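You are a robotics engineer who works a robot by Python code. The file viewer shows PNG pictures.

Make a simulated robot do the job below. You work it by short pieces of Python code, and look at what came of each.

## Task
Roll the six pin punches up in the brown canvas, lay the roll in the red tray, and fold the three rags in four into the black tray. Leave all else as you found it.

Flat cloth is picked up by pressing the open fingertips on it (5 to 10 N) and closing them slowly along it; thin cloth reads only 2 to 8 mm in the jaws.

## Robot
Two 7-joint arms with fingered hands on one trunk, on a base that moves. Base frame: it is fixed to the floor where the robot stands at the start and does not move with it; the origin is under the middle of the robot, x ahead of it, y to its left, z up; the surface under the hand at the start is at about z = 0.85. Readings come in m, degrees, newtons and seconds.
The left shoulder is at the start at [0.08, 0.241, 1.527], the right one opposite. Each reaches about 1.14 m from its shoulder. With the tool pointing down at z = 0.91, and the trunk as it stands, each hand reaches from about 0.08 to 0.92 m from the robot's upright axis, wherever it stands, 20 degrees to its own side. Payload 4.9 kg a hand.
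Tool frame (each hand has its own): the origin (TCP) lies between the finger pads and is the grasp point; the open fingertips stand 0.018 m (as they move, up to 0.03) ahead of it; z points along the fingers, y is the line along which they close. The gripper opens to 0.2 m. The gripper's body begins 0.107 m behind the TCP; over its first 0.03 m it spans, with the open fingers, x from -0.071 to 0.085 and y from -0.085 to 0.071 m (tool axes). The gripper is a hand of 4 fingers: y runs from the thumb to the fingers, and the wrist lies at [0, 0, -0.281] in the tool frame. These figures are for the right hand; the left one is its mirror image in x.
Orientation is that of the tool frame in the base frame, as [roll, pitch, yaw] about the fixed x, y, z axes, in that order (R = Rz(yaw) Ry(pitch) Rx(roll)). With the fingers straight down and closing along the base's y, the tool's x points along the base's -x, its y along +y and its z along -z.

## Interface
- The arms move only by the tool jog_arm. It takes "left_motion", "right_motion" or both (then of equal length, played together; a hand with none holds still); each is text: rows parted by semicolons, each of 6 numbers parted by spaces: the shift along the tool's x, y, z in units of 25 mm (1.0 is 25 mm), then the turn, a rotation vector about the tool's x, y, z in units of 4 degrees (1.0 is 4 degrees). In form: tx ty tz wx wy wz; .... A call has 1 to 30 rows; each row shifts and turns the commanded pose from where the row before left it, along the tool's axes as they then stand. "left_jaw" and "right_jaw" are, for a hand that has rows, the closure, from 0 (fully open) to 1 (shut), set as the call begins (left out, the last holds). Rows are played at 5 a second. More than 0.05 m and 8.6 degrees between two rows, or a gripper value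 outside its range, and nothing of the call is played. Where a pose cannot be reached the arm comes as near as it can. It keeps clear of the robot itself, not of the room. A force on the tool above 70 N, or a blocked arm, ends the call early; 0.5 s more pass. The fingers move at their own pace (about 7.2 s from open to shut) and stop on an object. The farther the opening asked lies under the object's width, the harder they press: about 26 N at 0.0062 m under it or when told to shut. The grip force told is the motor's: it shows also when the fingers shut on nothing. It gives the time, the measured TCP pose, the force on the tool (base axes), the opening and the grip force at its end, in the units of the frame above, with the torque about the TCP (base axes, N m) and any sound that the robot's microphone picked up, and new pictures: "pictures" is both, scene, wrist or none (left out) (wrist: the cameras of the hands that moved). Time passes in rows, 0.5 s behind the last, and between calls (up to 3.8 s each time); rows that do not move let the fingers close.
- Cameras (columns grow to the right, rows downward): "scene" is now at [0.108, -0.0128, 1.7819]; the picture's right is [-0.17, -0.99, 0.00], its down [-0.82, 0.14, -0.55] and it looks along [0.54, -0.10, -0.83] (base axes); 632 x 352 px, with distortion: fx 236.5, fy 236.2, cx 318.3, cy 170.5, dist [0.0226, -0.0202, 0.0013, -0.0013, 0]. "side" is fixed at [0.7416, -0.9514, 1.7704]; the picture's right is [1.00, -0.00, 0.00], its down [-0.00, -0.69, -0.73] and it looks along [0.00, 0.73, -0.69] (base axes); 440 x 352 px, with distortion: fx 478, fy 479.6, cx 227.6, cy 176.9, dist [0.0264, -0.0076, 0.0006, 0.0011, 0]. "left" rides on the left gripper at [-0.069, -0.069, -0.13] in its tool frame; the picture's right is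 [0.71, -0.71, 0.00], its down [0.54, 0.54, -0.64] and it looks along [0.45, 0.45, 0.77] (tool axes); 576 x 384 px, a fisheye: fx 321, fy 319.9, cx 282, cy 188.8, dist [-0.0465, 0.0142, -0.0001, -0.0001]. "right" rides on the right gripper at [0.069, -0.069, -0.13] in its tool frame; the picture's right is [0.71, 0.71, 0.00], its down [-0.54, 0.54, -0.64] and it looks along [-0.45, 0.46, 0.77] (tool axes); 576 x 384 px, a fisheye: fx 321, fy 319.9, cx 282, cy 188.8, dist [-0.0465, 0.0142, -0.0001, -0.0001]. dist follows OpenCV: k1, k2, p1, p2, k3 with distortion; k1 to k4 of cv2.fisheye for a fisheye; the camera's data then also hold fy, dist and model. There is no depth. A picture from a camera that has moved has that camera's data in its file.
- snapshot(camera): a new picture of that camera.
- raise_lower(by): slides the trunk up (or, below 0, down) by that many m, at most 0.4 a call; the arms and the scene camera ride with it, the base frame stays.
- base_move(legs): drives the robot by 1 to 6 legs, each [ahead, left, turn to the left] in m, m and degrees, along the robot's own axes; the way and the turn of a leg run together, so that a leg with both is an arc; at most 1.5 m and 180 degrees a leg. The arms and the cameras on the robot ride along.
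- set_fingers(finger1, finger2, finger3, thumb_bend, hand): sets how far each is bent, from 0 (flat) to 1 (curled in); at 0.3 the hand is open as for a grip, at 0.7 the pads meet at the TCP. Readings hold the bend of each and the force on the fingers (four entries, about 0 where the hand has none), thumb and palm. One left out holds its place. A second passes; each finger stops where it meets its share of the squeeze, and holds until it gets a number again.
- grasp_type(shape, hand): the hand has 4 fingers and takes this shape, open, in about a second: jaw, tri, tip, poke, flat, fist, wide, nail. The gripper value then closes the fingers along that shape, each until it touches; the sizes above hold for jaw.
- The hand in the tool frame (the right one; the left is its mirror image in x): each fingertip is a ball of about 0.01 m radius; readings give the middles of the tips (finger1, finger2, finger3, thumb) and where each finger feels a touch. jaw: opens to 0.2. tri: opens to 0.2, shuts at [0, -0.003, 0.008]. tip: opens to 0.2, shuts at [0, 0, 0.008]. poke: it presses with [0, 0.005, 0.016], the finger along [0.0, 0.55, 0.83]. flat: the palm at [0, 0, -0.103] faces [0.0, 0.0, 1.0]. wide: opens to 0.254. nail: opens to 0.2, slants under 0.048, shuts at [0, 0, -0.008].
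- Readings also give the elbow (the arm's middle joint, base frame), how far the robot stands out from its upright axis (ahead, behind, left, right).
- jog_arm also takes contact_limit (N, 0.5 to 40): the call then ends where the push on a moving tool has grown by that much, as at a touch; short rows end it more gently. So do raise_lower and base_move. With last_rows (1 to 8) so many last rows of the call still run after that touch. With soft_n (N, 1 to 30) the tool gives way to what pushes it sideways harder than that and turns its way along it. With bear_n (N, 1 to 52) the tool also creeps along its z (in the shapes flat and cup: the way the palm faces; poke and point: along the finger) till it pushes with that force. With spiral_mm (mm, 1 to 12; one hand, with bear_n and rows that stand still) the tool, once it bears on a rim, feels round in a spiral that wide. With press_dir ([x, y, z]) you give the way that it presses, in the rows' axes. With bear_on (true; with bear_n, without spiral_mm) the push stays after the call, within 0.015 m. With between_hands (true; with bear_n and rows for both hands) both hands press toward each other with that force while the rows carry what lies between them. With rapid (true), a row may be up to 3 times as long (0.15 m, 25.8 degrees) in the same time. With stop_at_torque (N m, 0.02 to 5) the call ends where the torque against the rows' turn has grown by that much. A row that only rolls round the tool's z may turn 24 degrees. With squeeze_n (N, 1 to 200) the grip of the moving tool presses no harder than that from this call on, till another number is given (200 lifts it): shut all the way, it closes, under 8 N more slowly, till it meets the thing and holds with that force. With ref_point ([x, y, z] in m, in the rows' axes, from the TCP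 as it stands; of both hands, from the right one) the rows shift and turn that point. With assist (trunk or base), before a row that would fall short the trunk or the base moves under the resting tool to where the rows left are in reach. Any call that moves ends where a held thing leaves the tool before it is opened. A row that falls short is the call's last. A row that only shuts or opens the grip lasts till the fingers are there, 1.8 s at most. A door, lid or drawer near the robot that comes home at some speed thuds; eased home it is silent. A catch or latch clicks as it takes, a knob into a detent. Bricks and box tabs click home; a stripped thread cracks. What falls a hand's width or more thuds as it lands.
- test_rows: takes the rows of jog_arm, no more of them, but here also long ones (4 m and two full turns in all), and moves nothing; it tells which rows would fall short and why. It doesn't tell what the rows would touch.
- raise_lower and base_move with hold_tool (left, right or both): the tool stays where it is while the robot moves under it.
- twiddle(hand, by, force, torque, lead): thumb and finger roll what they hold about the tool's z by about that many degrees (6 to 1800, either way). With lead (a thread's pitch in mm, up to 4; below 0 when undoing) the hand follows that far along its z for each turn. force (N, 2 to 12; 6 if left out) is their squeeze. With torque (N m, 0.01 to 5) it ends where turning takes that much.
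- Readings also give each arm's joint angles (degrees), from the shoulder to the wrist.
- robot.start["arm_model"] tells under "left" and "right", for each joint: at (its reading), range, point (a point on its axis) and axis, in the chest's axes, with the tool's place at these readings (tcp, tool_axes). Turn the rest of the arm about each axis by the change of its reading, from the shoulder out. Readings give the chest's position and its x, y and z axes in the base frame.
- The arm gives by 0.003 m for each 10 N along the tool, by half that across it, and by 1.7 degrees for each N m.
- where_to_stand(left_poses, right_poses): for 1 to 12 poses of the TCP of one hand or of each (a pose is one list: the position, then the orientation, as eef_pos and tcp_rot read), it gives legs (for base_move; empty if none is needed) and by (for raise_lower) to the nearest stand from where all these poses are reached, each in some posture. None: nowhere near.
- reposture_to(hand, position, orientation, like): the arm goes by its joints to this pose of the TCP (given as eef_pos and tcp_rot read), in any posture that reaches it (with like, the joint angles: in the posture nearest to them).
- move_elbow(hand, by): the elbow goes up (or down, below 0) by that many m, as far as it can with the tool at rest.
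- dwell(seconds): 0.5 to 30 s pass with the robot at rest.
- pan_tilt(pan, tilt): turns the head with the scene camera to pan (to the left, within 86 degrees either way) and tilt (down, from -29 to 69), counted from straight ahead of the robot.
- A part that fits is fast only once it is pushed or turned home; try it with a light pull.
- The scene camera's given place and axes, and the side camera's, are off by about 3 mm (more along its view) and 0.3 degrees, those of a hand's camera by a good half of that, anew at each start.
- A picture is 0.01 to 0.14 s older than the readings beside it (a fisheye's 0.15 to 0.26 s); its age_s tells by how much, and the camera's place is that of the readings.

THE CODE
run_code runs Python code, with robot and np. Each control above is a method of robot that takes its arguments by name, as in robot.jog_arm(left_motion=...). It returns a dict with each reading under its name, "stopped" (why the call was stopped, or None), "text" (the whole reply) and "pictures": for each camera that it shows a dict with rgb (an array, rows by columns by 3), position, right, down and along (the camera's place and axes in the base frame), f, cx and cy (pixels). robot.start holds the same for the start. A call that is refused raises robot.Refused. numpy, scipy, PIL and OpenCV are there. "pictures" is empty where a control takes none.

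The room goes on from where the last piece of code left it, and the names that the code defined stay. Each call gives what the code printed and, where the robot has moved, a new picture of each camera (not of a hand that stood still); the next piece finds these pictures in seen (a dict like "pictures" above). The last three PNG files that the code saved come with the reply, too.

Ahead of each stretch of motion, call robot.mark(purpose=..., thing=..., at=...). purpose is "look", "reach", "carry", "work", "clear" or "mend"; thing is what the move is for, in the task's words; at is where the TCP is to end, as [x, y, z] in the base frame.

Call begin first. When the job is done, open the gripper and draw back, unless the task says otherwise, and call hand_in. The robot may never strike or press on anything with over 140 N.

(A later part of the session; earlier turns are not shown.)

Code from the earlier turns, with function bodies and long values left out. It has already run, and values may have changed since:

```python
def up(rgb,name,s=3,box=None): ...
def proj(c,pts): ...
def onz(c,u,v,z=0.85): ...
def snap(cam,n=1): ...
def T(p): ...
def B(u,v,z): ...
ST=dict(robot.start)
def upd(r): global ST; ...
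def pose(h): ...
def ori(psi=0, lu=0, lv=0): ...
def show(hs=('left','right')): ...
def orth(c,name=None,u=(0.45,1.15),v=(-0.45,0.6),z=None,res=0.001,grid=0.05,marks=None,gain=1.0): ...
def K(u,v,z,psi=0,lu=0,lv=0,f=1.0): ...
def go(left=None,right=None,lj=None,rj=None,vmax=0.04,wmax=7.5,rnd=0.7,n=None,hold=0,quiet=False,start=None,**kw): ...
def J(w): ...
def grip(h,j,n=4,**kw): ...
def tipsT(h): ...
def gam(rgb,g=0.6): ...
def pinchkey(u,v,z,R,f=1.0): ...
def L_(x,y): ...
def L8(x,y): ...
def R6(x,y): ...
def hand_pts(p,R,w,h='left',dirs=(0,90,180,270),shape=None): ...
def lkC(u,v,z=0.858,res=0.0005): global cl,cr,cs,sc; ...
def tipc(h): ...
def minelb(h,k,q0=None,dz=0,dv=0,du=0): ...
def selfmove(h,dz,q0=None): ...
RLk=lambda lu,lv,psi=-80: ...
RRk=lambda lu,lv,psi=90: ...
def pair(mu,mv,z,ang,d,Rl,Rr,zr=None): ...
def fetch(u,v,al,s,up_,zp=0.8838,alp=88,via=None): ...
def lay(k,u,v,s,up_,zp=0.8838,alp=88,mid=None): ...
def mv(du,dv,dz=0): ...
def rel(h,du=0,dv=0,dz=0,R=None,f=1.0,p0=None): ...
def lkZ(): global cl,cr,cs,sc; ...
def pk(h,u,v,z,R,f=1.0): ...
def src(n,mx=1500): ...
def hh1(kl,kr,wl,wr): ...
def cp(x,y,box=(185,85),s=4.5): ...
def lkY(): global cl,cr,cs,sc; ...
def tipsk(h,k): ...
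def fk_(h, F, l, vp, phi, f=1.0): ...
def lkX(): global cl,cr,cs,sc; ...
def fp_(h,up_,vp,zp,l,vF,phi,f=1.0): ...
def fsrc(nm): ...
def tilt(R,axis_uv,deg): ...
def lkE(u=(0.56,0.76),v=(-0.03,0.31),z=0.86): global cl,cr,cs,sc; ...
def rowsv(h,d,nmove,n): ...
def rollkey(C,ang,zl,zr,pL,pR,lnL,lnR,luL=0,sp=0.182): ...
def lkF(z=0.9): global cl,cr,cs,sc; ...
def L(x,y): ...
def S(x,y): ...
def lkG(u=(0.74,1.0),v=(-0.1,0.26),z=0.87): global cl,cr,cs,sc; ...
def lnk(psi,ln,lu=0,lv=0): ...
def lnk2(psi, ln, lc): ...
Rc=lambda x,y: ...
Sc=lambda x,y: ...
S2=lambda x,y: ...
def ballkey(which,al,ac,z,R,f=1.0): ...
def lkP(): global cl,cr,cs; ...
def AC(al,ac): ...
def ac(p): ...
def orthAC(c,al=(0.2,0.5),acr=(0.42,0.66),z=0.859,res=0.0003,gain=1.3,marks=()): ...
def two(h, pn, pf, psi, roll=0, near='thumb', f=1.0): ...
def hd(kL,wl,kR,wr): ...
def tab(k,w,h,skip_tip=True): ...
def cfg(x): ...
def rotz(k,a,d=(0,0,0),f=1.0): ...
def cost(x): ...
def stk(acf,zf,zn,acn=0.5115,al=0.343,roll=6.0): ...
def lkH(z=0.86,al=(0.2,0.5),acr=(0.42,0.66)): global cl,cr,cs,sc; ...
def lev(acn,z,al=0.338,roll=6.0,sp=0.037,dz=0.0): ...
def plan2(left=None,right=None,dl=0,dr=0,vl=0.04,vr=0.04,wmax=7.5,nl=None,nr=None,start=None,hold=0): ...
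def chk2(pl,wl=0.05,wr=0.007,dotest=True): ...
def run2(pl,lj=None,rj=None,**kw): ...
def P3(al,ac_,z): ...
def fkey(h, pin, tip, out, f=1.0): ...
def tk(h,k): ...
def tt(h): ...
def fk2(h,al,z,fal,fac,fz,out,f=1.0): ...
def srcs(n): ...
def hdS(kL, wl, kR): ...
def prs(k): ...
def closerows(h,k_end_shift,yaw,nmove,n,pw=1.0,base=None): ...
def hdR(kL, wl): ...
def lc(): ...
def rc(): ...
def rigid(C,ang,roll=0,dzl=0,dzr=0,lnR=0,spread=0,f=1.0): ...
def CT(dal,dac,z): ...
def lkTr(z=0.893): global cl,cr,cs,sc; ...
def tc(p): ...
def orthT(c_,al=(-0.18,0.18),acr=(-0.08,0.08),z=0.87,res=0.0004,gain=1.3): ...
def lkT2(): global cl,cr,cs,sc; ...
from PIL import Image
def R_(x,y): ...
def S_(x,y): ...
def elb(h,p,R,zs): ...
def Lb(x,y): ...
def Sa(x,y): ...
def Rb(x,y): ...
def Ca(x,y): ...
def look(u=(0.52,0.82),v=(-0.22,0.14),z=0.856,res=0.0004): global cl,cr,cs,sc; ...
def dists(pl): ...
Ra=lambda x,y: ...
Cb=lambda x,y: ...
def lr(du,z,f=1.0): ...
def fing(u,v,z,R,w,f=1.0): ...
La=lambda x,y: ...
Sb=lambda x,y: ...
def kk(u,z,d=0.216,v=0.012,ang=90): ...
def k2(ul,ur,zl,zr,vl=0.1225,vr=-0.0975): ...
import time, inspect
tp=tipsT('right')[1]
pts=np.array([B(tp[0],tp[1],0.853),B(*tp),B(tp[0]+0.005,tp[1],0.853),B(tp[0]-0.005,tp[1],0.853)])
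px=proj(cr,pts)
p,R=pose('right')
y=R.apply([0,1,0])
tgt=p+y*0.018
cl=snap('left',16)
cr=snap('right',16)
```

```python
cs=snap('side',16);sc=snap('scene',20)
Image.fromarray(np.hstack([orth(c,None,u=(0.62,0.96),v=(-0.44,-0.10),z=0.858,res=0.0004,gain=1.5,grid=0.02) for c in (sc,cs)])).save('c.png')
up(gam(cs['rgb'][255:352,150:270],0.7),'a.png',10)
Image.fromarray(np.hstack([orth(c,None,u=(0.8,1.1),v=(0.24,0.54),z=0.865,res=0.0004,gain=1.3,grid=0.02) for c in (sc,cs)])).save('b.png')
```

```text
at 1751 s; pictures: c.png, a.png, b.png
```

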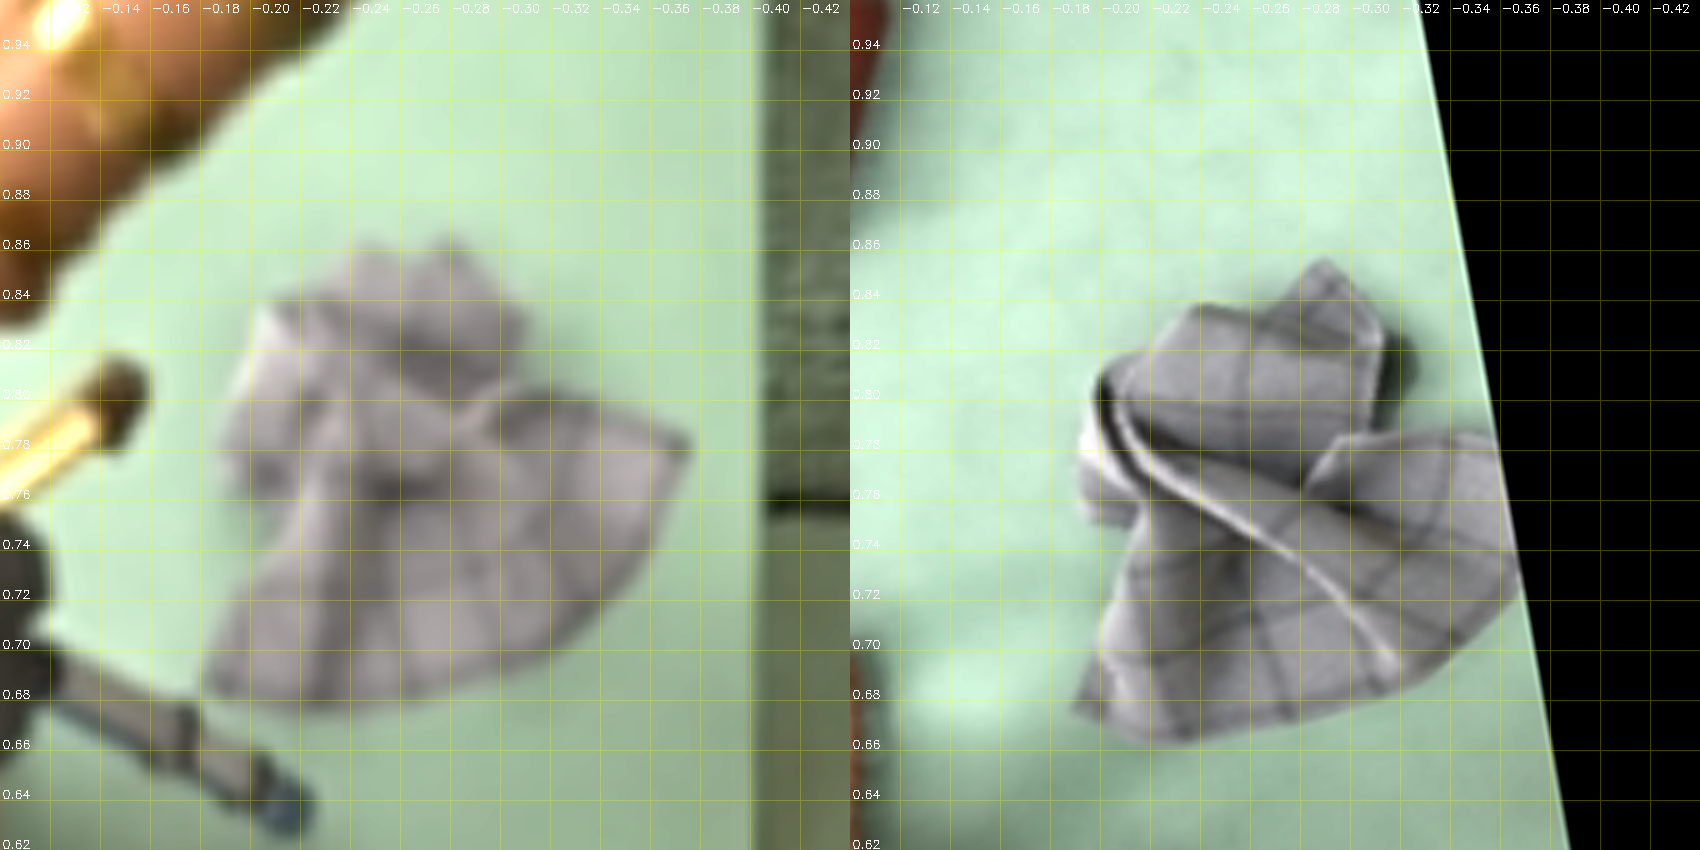

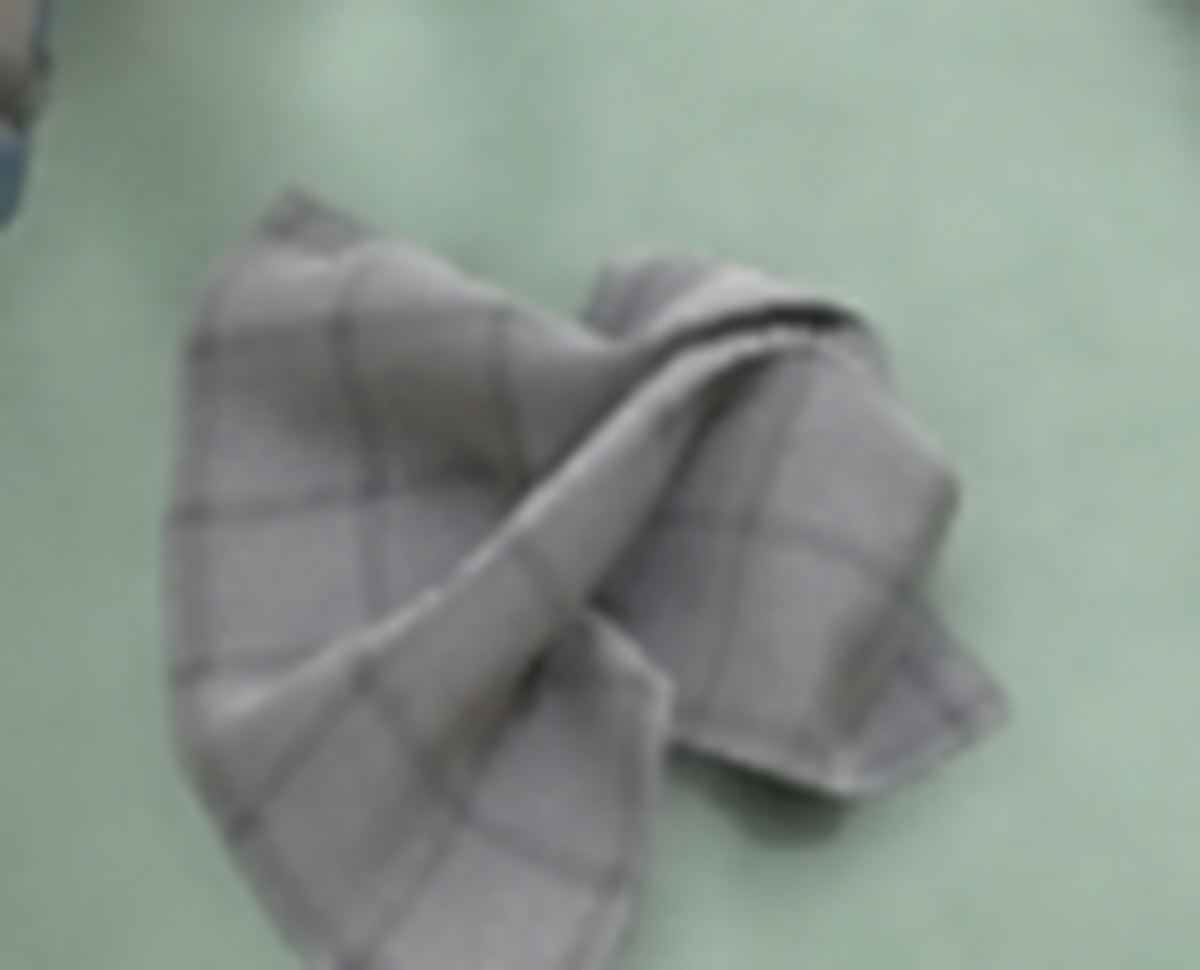

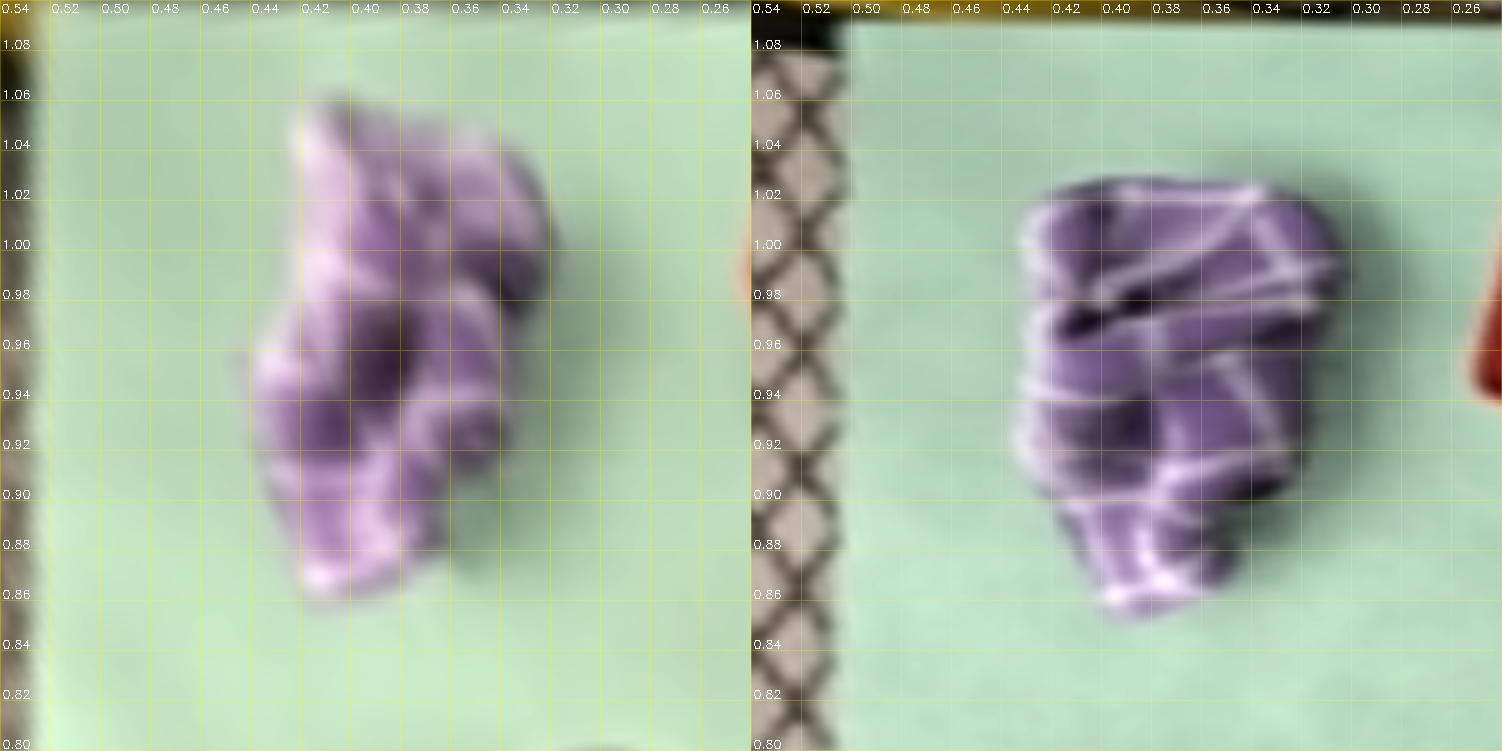

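```python
pL=T(pose('left')[0]);pR=T(pose('right')[0])
L=[K(pL[0],pL[1],0.895,164),K(0.595,0.105,0.925,185),K(0.62,0.06,0.93,232),K(0.635,0.02,0.915,275)]
Rk=[K(pR[0],pR[1],0.895,172),K(0.67,-0.13,0.945,172),K(0.76,-0.25,0.99,176)]
pl=plan2(L,Rk,vl=0.035,vr=0.04,dl=0)
chk2(pl,wl=0.05,wr=0.09)
```

```text
hand-hand [26, 37, 52, 70, 76, 78, 84, 92, 91, 84, 81, 84, 90, 97, 104, 111, 115, 117]
left black,red,table,lf,bf [ 12.6 105.7  19.2 288.6 339.1] [ 0 16  0  0 17]
   elbow v 0.309 0.387 q [  44.   52. -110.  102.   48.  -82.  -35.]
right black,red,table,lf,bf [214.9 127.7  11.1 490.9 276.5] [0 2 0 0 8]
   elbow v -0.568 -0.403 q [  40.   89. -131.  108.   75.  -52.  -84.]
every row is in reach
at 1751 s; pictures: scene, side
```

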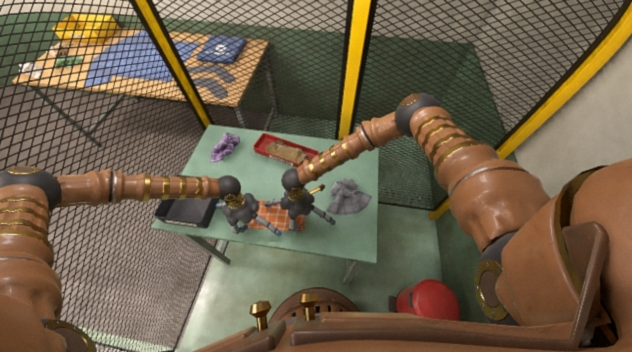

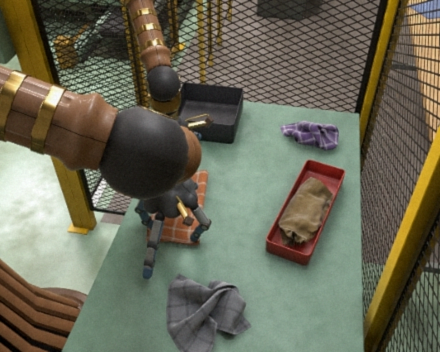

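```python
robot.mark(purpose='reach',thing='orange rag',at=[float(x) for x in B(0.635,0.02,0.868)])
r=run2(pl,lj=J(0.05))
print(tipsT('left'))
look(u=(0.50,0.80),v=(-0.18,0.20))
```

```text
t 1755.9 stopped None
left uvz [0.6349 0.0188 0.9148] psi,lu,lv [-85.1   0.   -0. ] F [0.5, -1.7, 0.0] w 0.0508 grip 0.0 ff [0.0, 0.2, 0.1, 0.1, 0.0, 0.1] 
    elbow [0.3452 0.3097 1.278 ] q [44.6, 51.6, -110.2, 102.8, 47.7, -82.6, -35.0]
right uvz [ 0.7596 -0.251   0.9873] psi,lu,lv [175.9  -0.   -0.2] F [1.9, 0.5, -0.9] w 0.0769 grip 0.0 ff [0.0, 0.0, 0.0, 0.0, 0.0, 0.1] 
    elbow [ 0.7251 -0.5838  1.519 ] q [41.9, 87.3, -128.8, 108.9, 71.9, -54.5, -83.9]
    err left [-0.0001 -0.0012 -0.0002] 0.1 rows 18
    err right [-0.0004 -0.001  -0.0027] 0.22 rows 18
    ['stops so far: 1']
[array([0.4899, 0.0065, 0.9278]), array([ 0.6379, -0.0157,  0.9066]), array([0.7805, 0.0311, 0.9277]), array([0.6322, 0.0538, 0.9073])]
at 1756 s; pictures: scene, right, left, side, a.png, b.png, c.png
```

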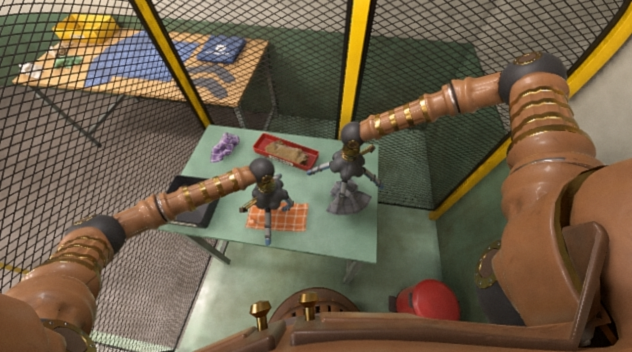

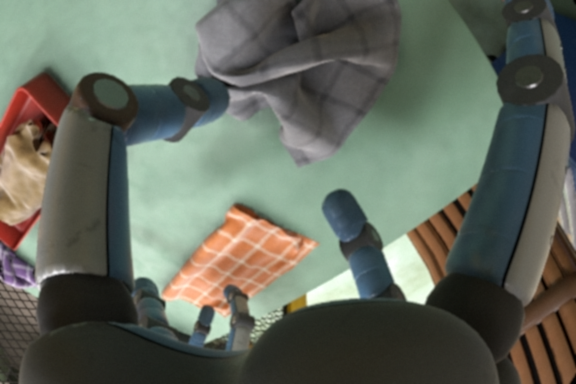

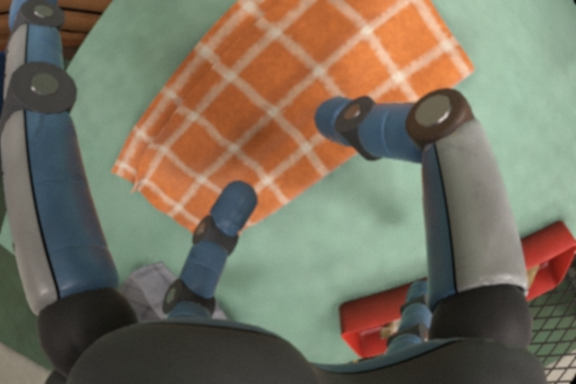

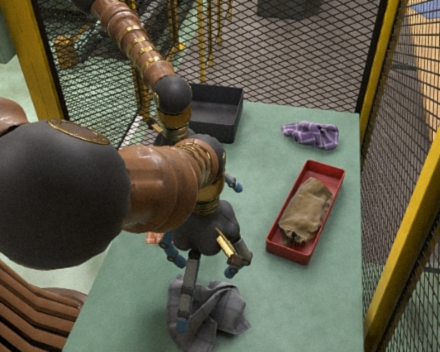

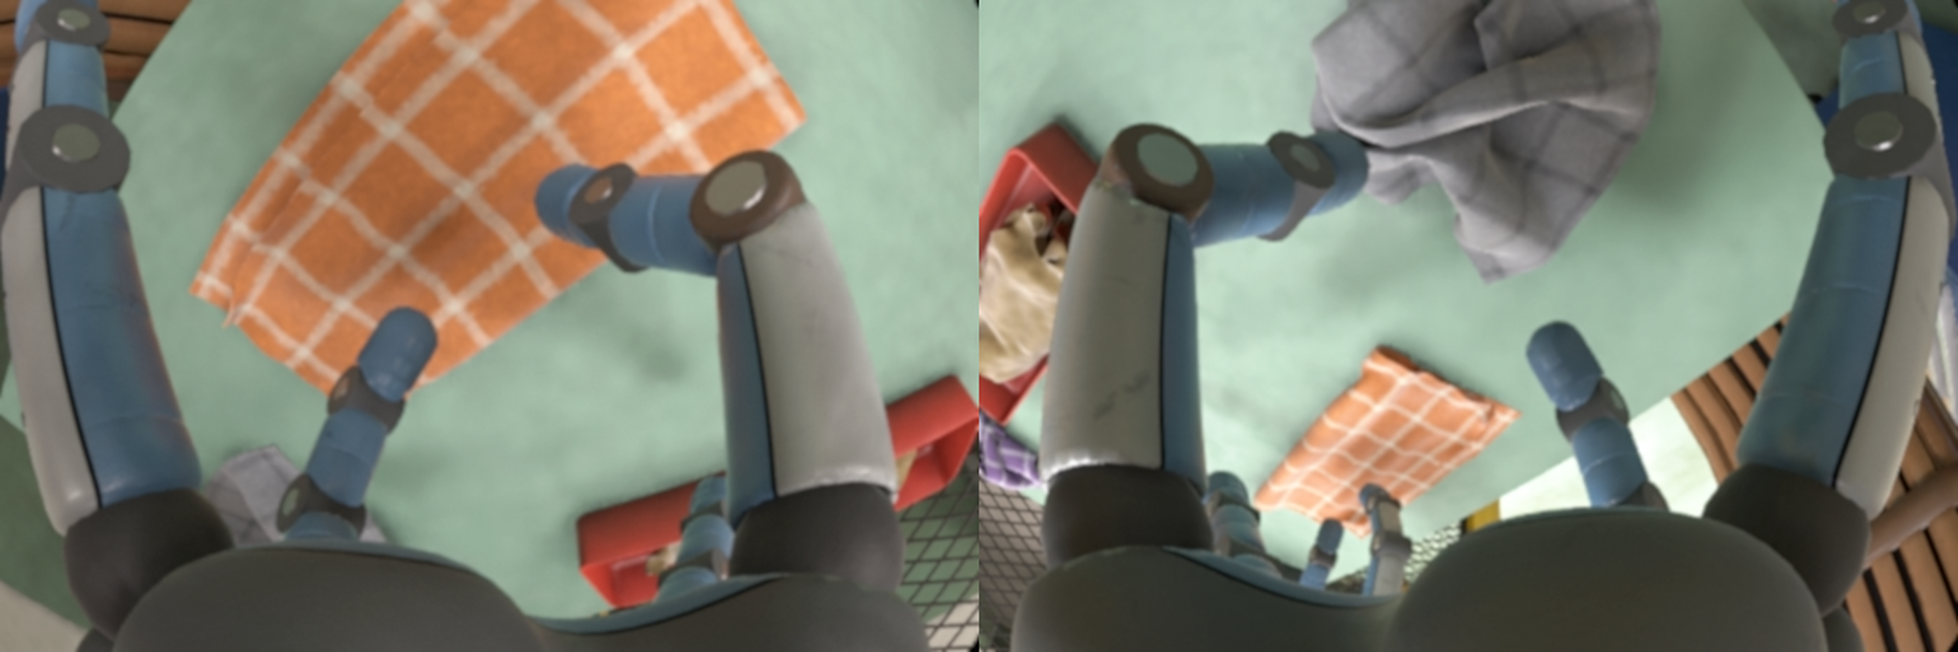

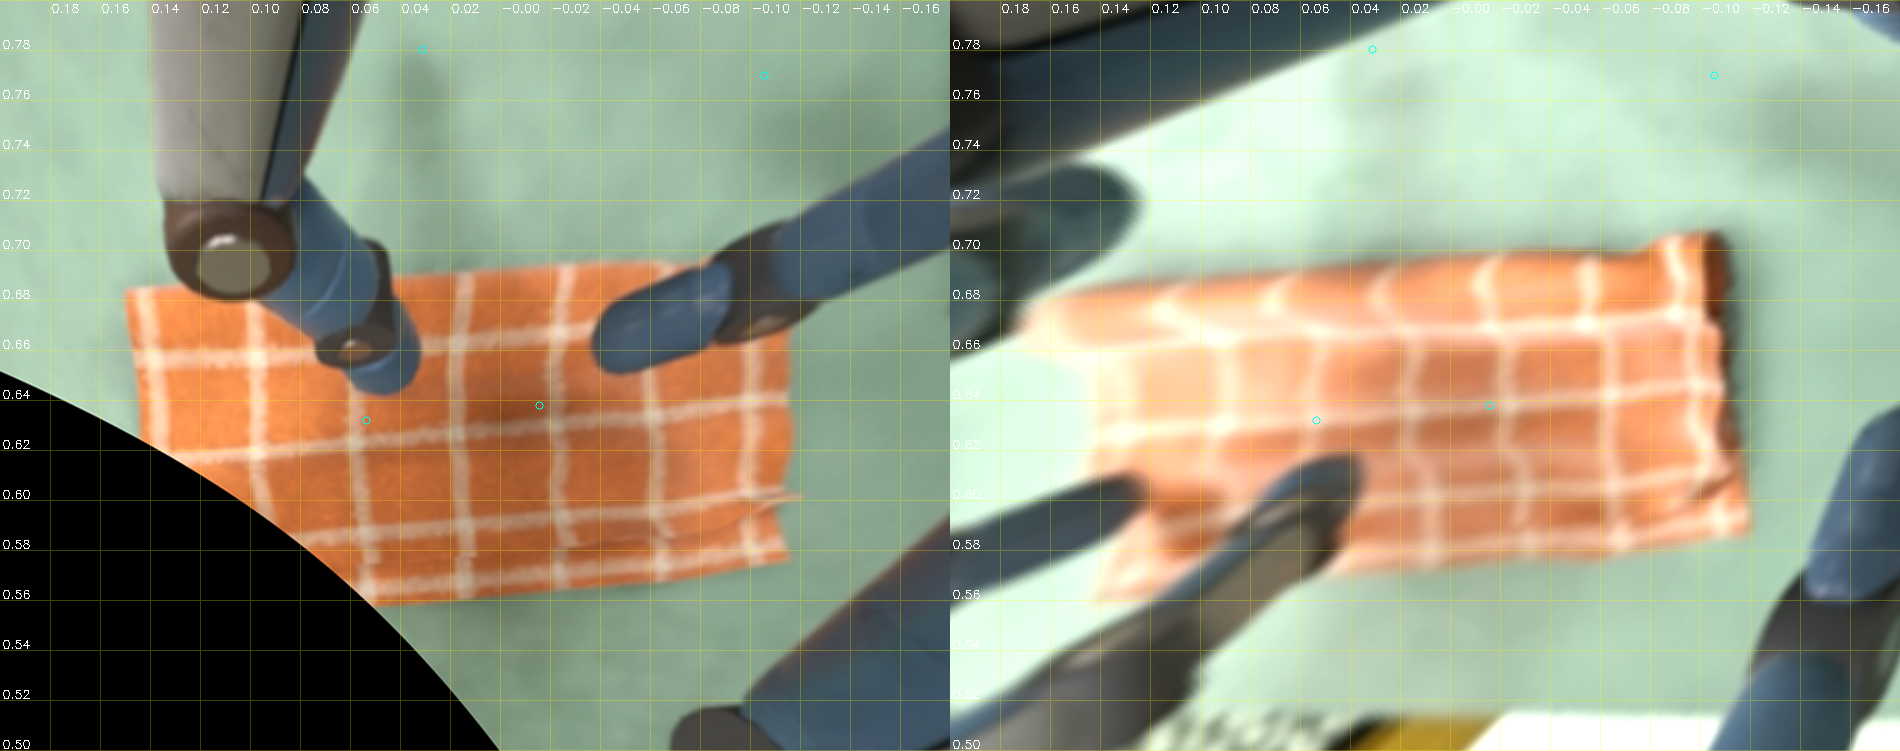

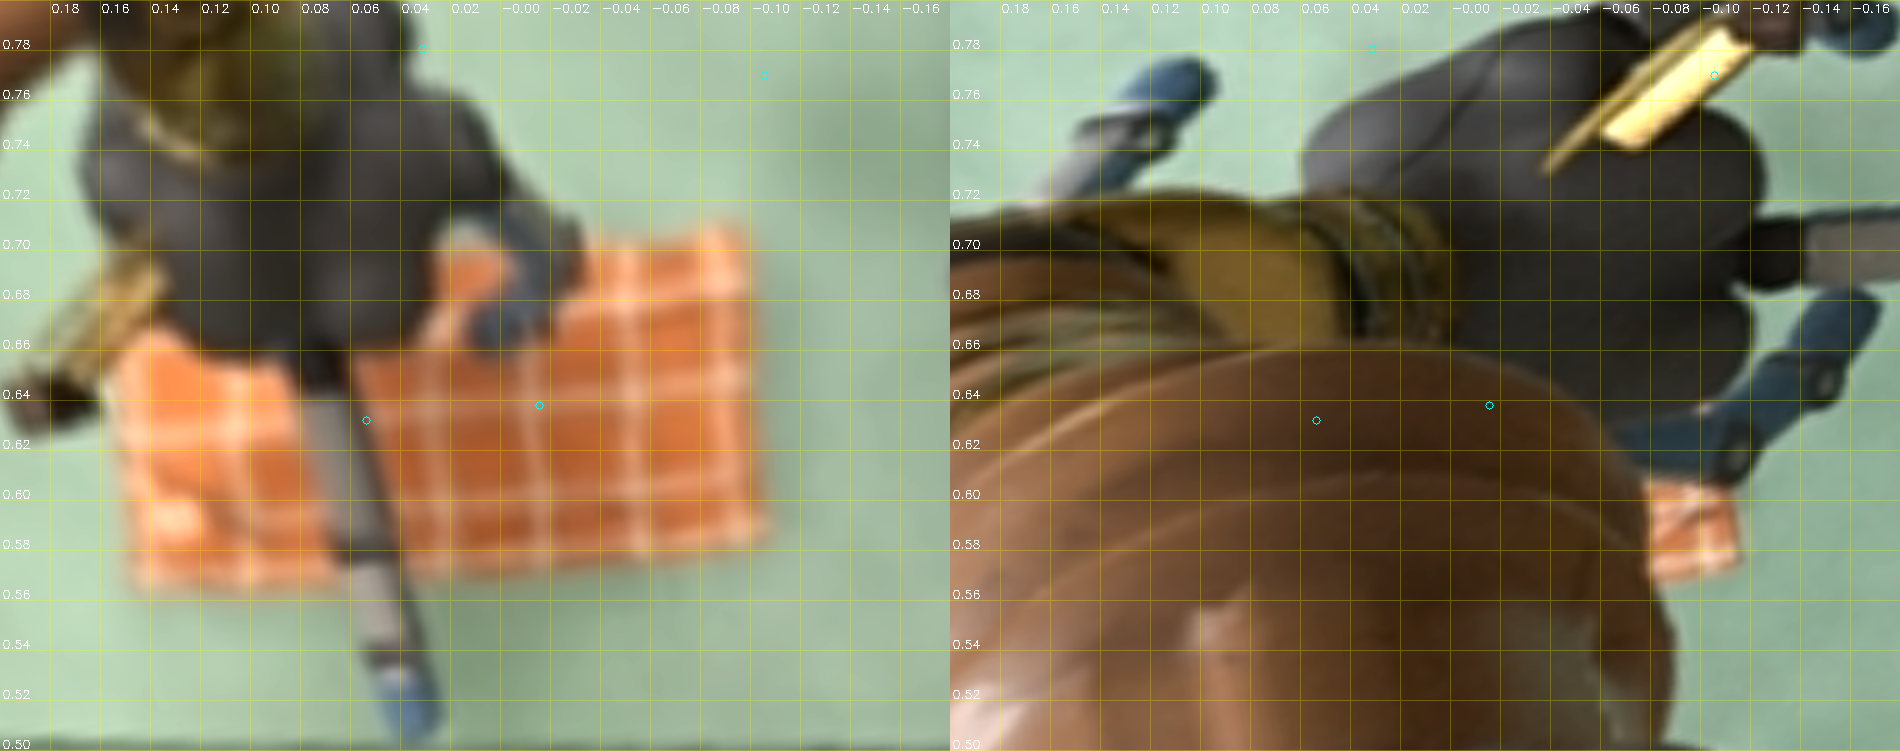

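```python
Rc=ori(274)
k=pinchkey(0.628,0.016,0.8603,Rc)
robot.mark(purpose='reach',thing='orange rag',at=[float(x) for x in k[0]])
r=go(left=[pinchkey(0.628,0.016,0.885,Rc),pinchkey(0.628,0.016,0.8603,Rc,0.4)],vmax=0.02,hold=1)
print(tipsT('left'))
robot.mark(purpose='work',thing='orange rag',at=[float(x) for x in k[0]])
r=grip('left',1.0,12,bear_n=8)
t=np.array(ST['left_fingertips']);print('gap',np.linalg.norm(t[1]-t[3]),ST['left_bend'])
look(u=(0.50,0.80),v=(-0.18,0.20))
```

```text
t 1757.4 stopped None
left uvz [0.6286 0.0158 0.8702] psi,lu,lv [-85.7   0.1  -0.1] F [0.5, -0.3, 4.6] w 0.0512 grip 0.1 ff [0.0, 0.0, 0.0, 0.0, 0.0, 0.0] 
    elbow [0.3404 0.2967 1.262 ] q [44.3, 49.2, -112.7, 98.2, 45.2, -78.7, -36.6]
    err left [ 0.0006 -0.0002  0.0019] 0.33 rows 7
    ["left joints allow a turn about the tool's z of: [160.0, -250.0]", 'stops so far: 1']
[array([0.4835, 0.0049, 0.8835]), array([ 0.6313, -0.0188,  0.8619]), array([0.7744, 0.0265, 0.8828]), array([0.6263, 0.0508, 0.8628])]
t 1762.4 stopped None
left uvz [0.629  0.0163 0.8686] psi,lu,lv [-85.6   0.1  -0.1] F [-1.0, -0.2, 8.0] w 0.0076 grip 25.8 ff [0.0, 0.0, 0.1, 0.0, 0.1, 0.1] 
    elbow [0.3406 0.2957 1.262 ] q [44.2, 49.1, -112.6, 97.9, 45.2, -78.6, -36.8]
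   tips [[-0.1155, 0.0005, 0.0054], [0.0013, 0.011, 0.0056], [0.1151, 0.0005, 0.006], [0.0, -0.0076, 0.006]]
gap 0.018649664876345635 [0.26, 0.7, 0.27, 0.69]
at 1762 s; pictures: scene, left, side, a.png, b.png, c.png
```

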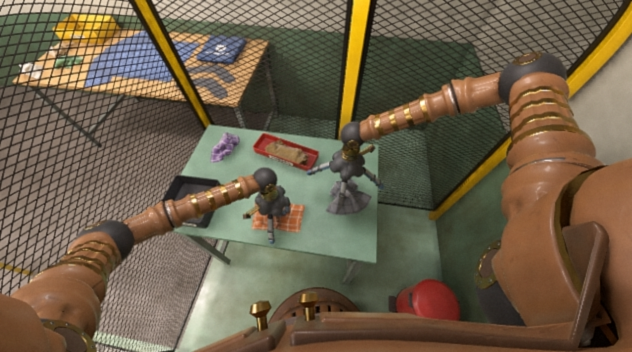

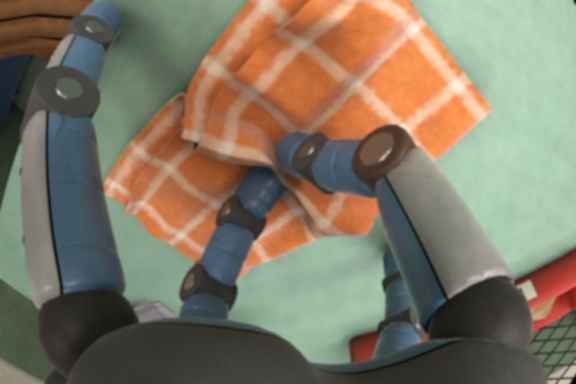

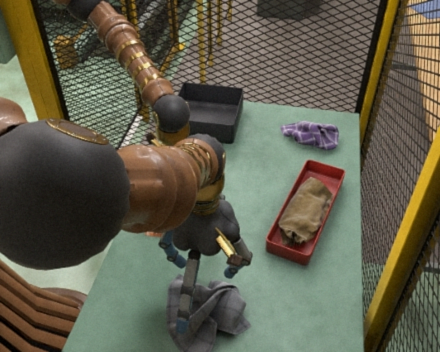

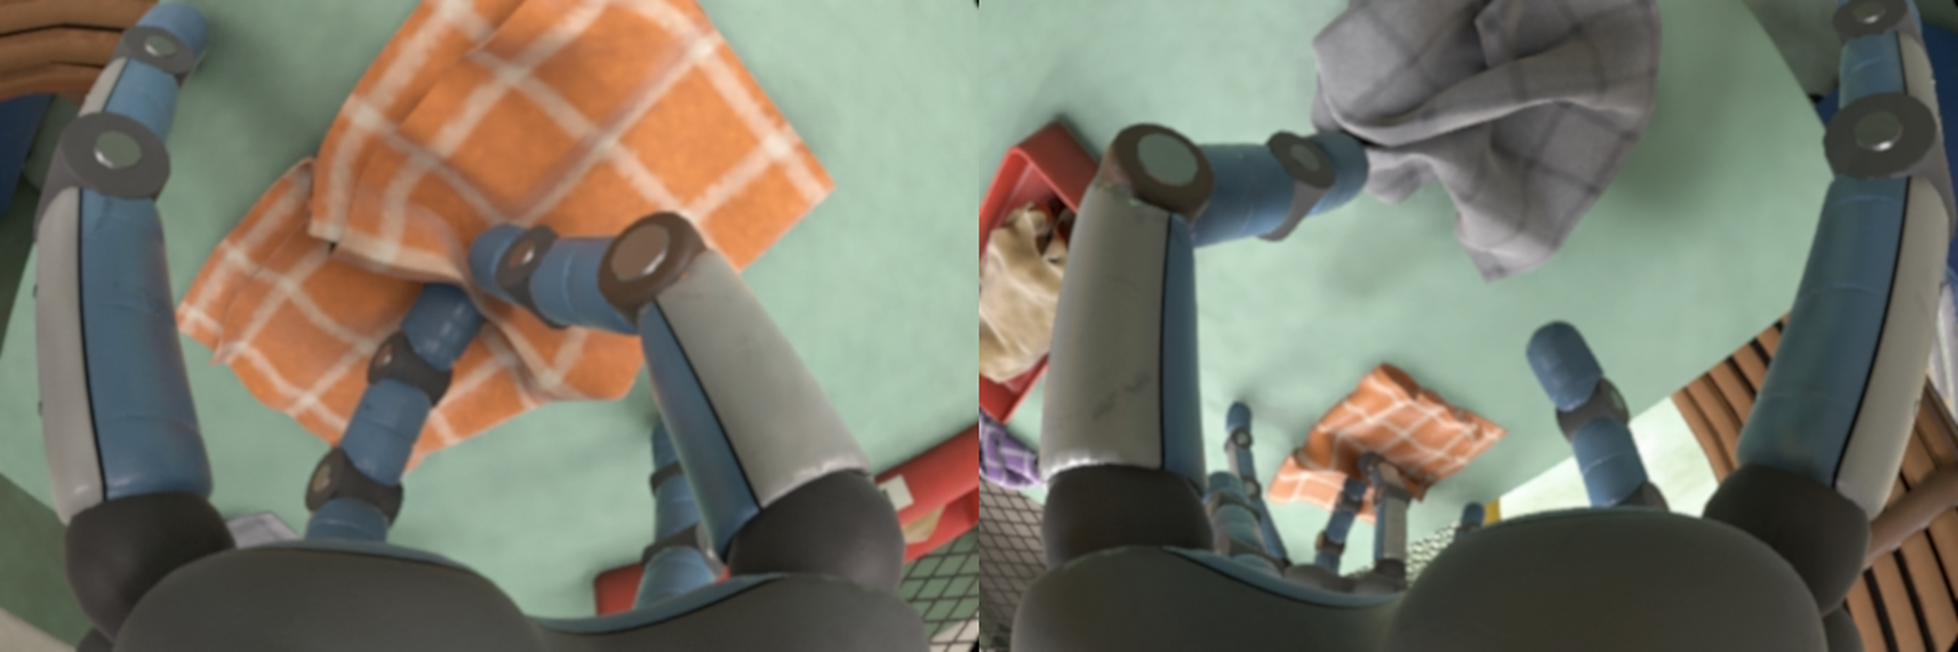

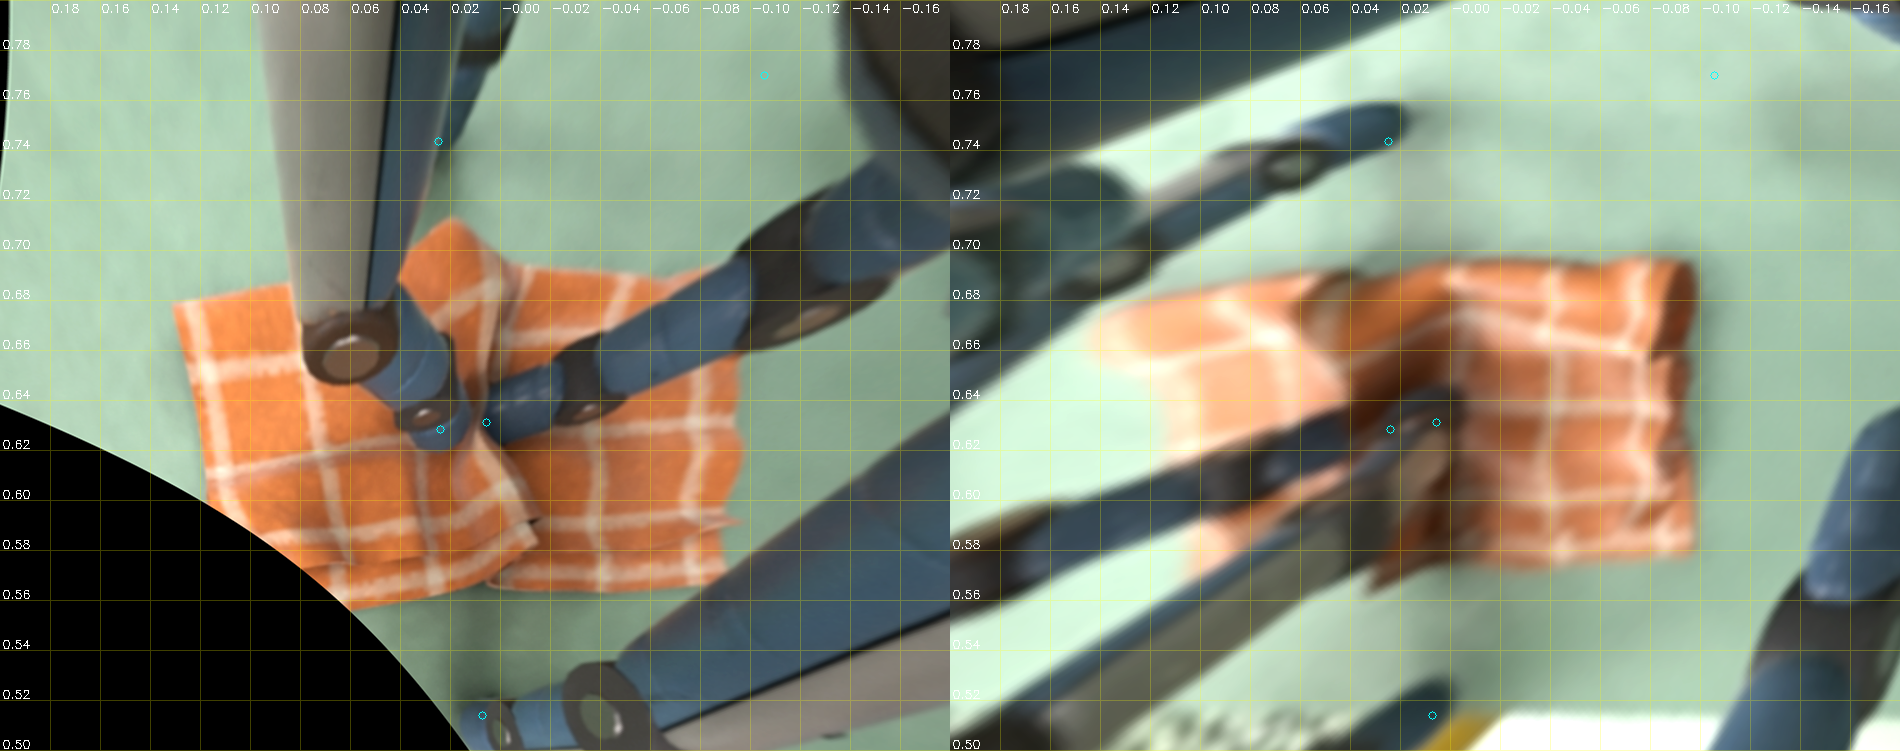

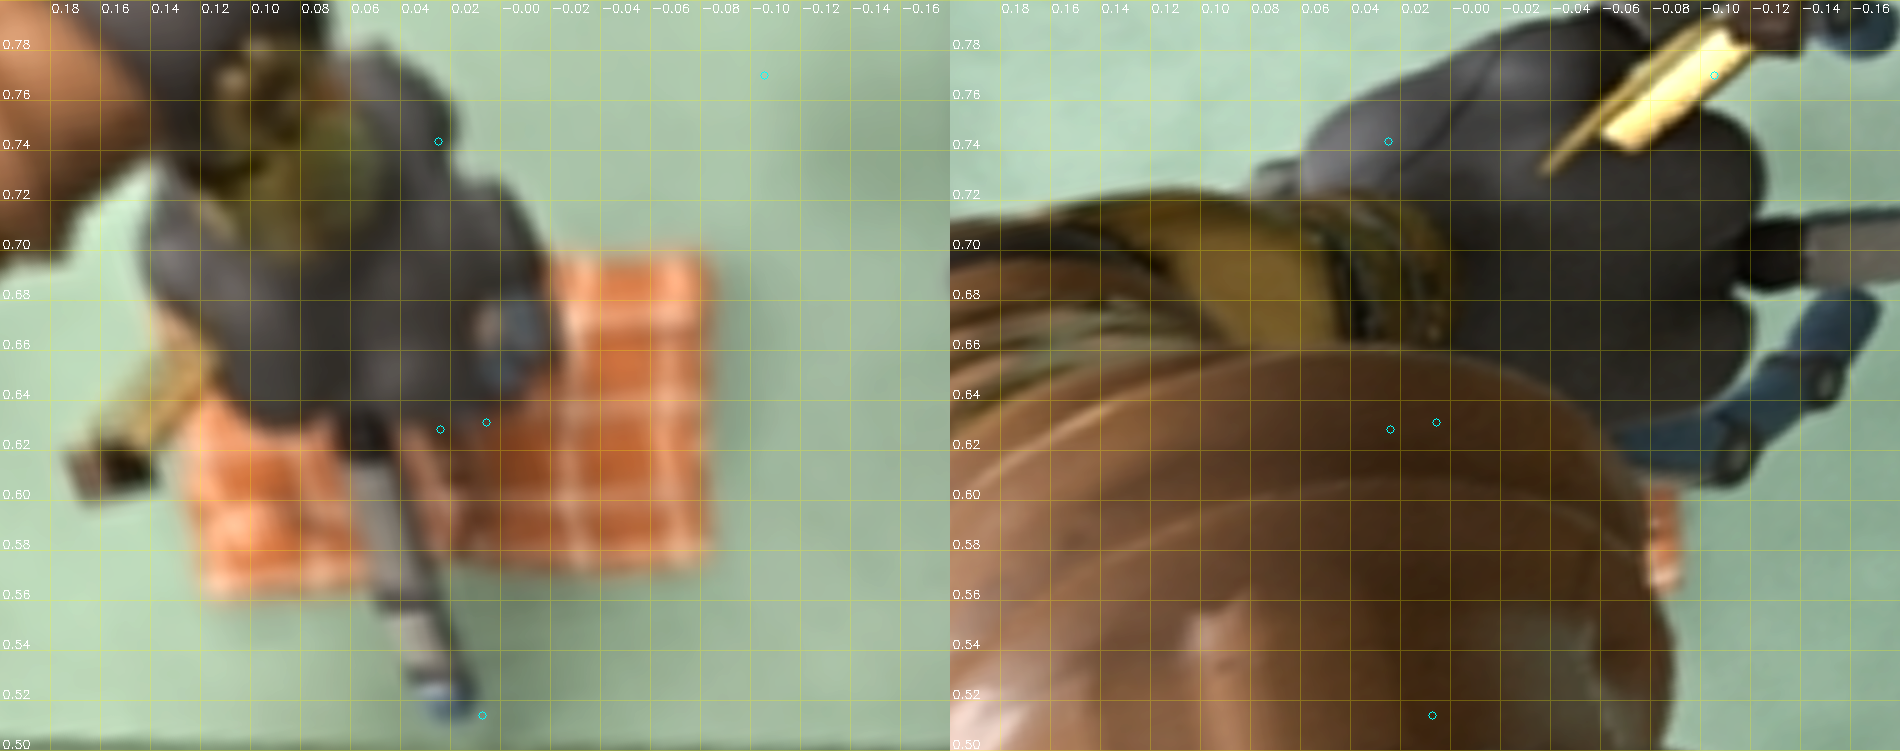

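```python
r=upd(robot.set_fingers(finger1=0.0,finger3=0.0,hand='left'))
show(('left',));t=np.array(ST['left_fingertips']);print(t,'gap',np.linalg.norm(t[1]-t[3]),ST['left_bend'])
print(r['text'][:1500])
```

```text
t 1763.5 stopped None
left uvz [0.629  0.0163 0.8686] psi,lu,lv [-85.6   0.1  -0.1] F [-1.0, -0.1, 8.1] w 0.1244 grip 0.1 ff [0.0, 0.1, 0.0, 0.0, 0.1, 0.0] 
    elbow [0.3406 0.2957 1.262 ] q [44.2, 49.1, -112.6, 97.9, 45.2, -78.6, -36.8]
[[-0.1381 -0.0002 -0.0093]
 [ 0.0013  0.011   0.0056]
 [ 0.14    0.0006 -0.0092]
 [ 0.     -0.0076  0.006 ]] gap 0.018649664876345635 [0.1, 0.7, 0.02, 0.69]
t: 1763.5
left_eef_pos: [0.6218, -0.0964, 0.8686]
left_tcp_rot: [-179.9, 0.1, -5.9]
left_wrist_force: [-1.0, -0.1, 8.1]
left_mean force: [-0.95, -0.04, 7.97]
left_torque: [0.29, -0.1, 0.1]
left_gripper_width: 0.1244
left_finger_force: 0.1
left_shape: fingers
left_bend: [0.1, 0.7, 0.02, 0.69]
left_finger forces: [0.0, 0.1, 0.0, 0.0, 0.1, 0.0]
left_fingertips: [[-0.1381, -0.0002, -0.0093], [0.0013, 0.011, 0.0056], [0.14, 0.0006, -0.0092], [0.0, -0.0076, 0.006]]
left_joint angles: [44.2, 49.1, -112.6, 97.9, 45.2, -78.6, -36.8]
left_elbow: [0.388, 0.23, 1.262]
right_eef_pos: [0.7023, -0.3828, 0.9874]
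right_tcp_rot: [-179.9, 0.2, -104.4]
right_wrist_force: [0.0, 0.7, -1.7]
right_mean force: [0.0, 0.59, -1.69]
right_torque: [-0.17, -0.1, 0.05]
right_gripper_width: 0.0769
right_finger_force: 0.0
right_shape: tip
right_bend: [0.0, 0.54, 0.0, 0.55]
right_finger forces: [0.0, 0.1, 0.1, 0.0, 0.0, 0.1]
right_fingertips: [[0.1459, -0.0001, -0.0136], [0.0, 0.0494, 0.0078], [-0.146, -0.0001, -0.0132], [0.0, -0.0482, 0.0072]]
right_joint angles: [41.8, 87.2, -128.8, 108.8, 72.0, -54.5, -84.0]
right_elbow: [0.609, -0.704, 1.519]
trunk travel left (down, up): [-0.584, 0.256]
robot x, y, heading: [0.1119, -0.2537, 7.6]
stands out: [0.68, 0.3, 0.52, 0.6]
chest position: [0.1157, -0.2538, 1.5665]
chest axes: [[0.9907, 0.136, -0.0038], [-0.136, 0.9907, 0.0005], [0.0039, 0.0001, 1.0]]
head pan, tilt: [-9.9, 56.3]
stops so far: 1
at 1764 s; pictures: scene, left, side
```

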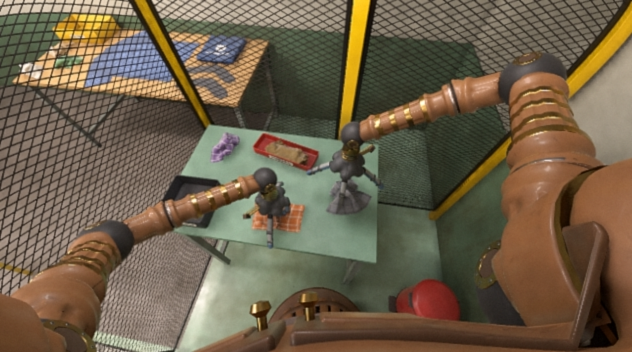

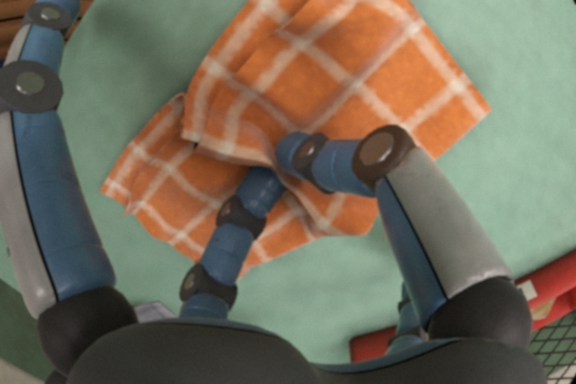

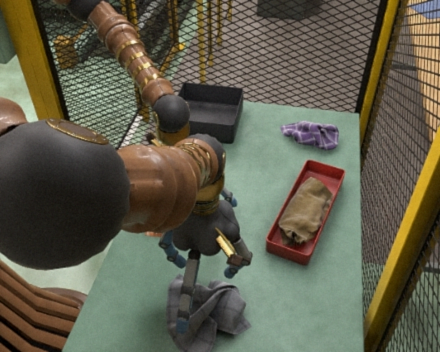

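```python
robot.mark(purpose='work',thing='orange rag',at=[float(x) for x in B(0.626,0.03,1.0)])
r=go(left=[K(0.629,0.016,0.89,274,f=0.6),K(0.628,0.016,0.95,273),K(0.626,0.03,1.0,272)],vmax=0.02,hold=1)
t=np.array(ST['left_fingertips']);print(t,'gap',np.linalg.norm(t[1]-t[3]),ST['left_bend'])
cs=snap('side',8);sc=snap('scene',14);cr=snap('right',8);cl=snap('left',8)
up(np.hstack([gam(cl['rgb'],0.85),gam(cr['rgb'],0.85)]),'a.png',1.7)
up(gam(sc['rgb'][160:260,215:325],0.8),'b.png',8)
```

```text
t 1766.0 stopped None
left uvz [0.6259 0.0301 0.998 ] psi,lu,lv [-88.2  -0.2  -0. ] F [-0.9, -1.5, -0.5] w 0.1257 grip 0.0 ff [0.0, 0.1, 0.1, 0.0, 0.0, 0.1] 
    elbow [0.3431 0.3378 1.307 ] q [47.1, 56.0, -106.6, 112.8, 52.2, -89.7, -35.4]
    err left [-0.0001  0.0001 -0.002 ] 0.28 rows 11
    ["left joints allow a turn about the tool's z of: [160.0, -240.0]", 'stops so far: 1']
[[-0.1392  0.0003 -0.0103]
 [ 0.0013  0.011   0.0056]
 [ 0.14    0.0006 -0.0092]
 [ 0.     -0.0076  0.006 ]] gap 0.018649664876345635 [0.06, 0.7, 0.03, 0.69]
at 1767 s; pictures: scene, left, side, a.png, b.png
```

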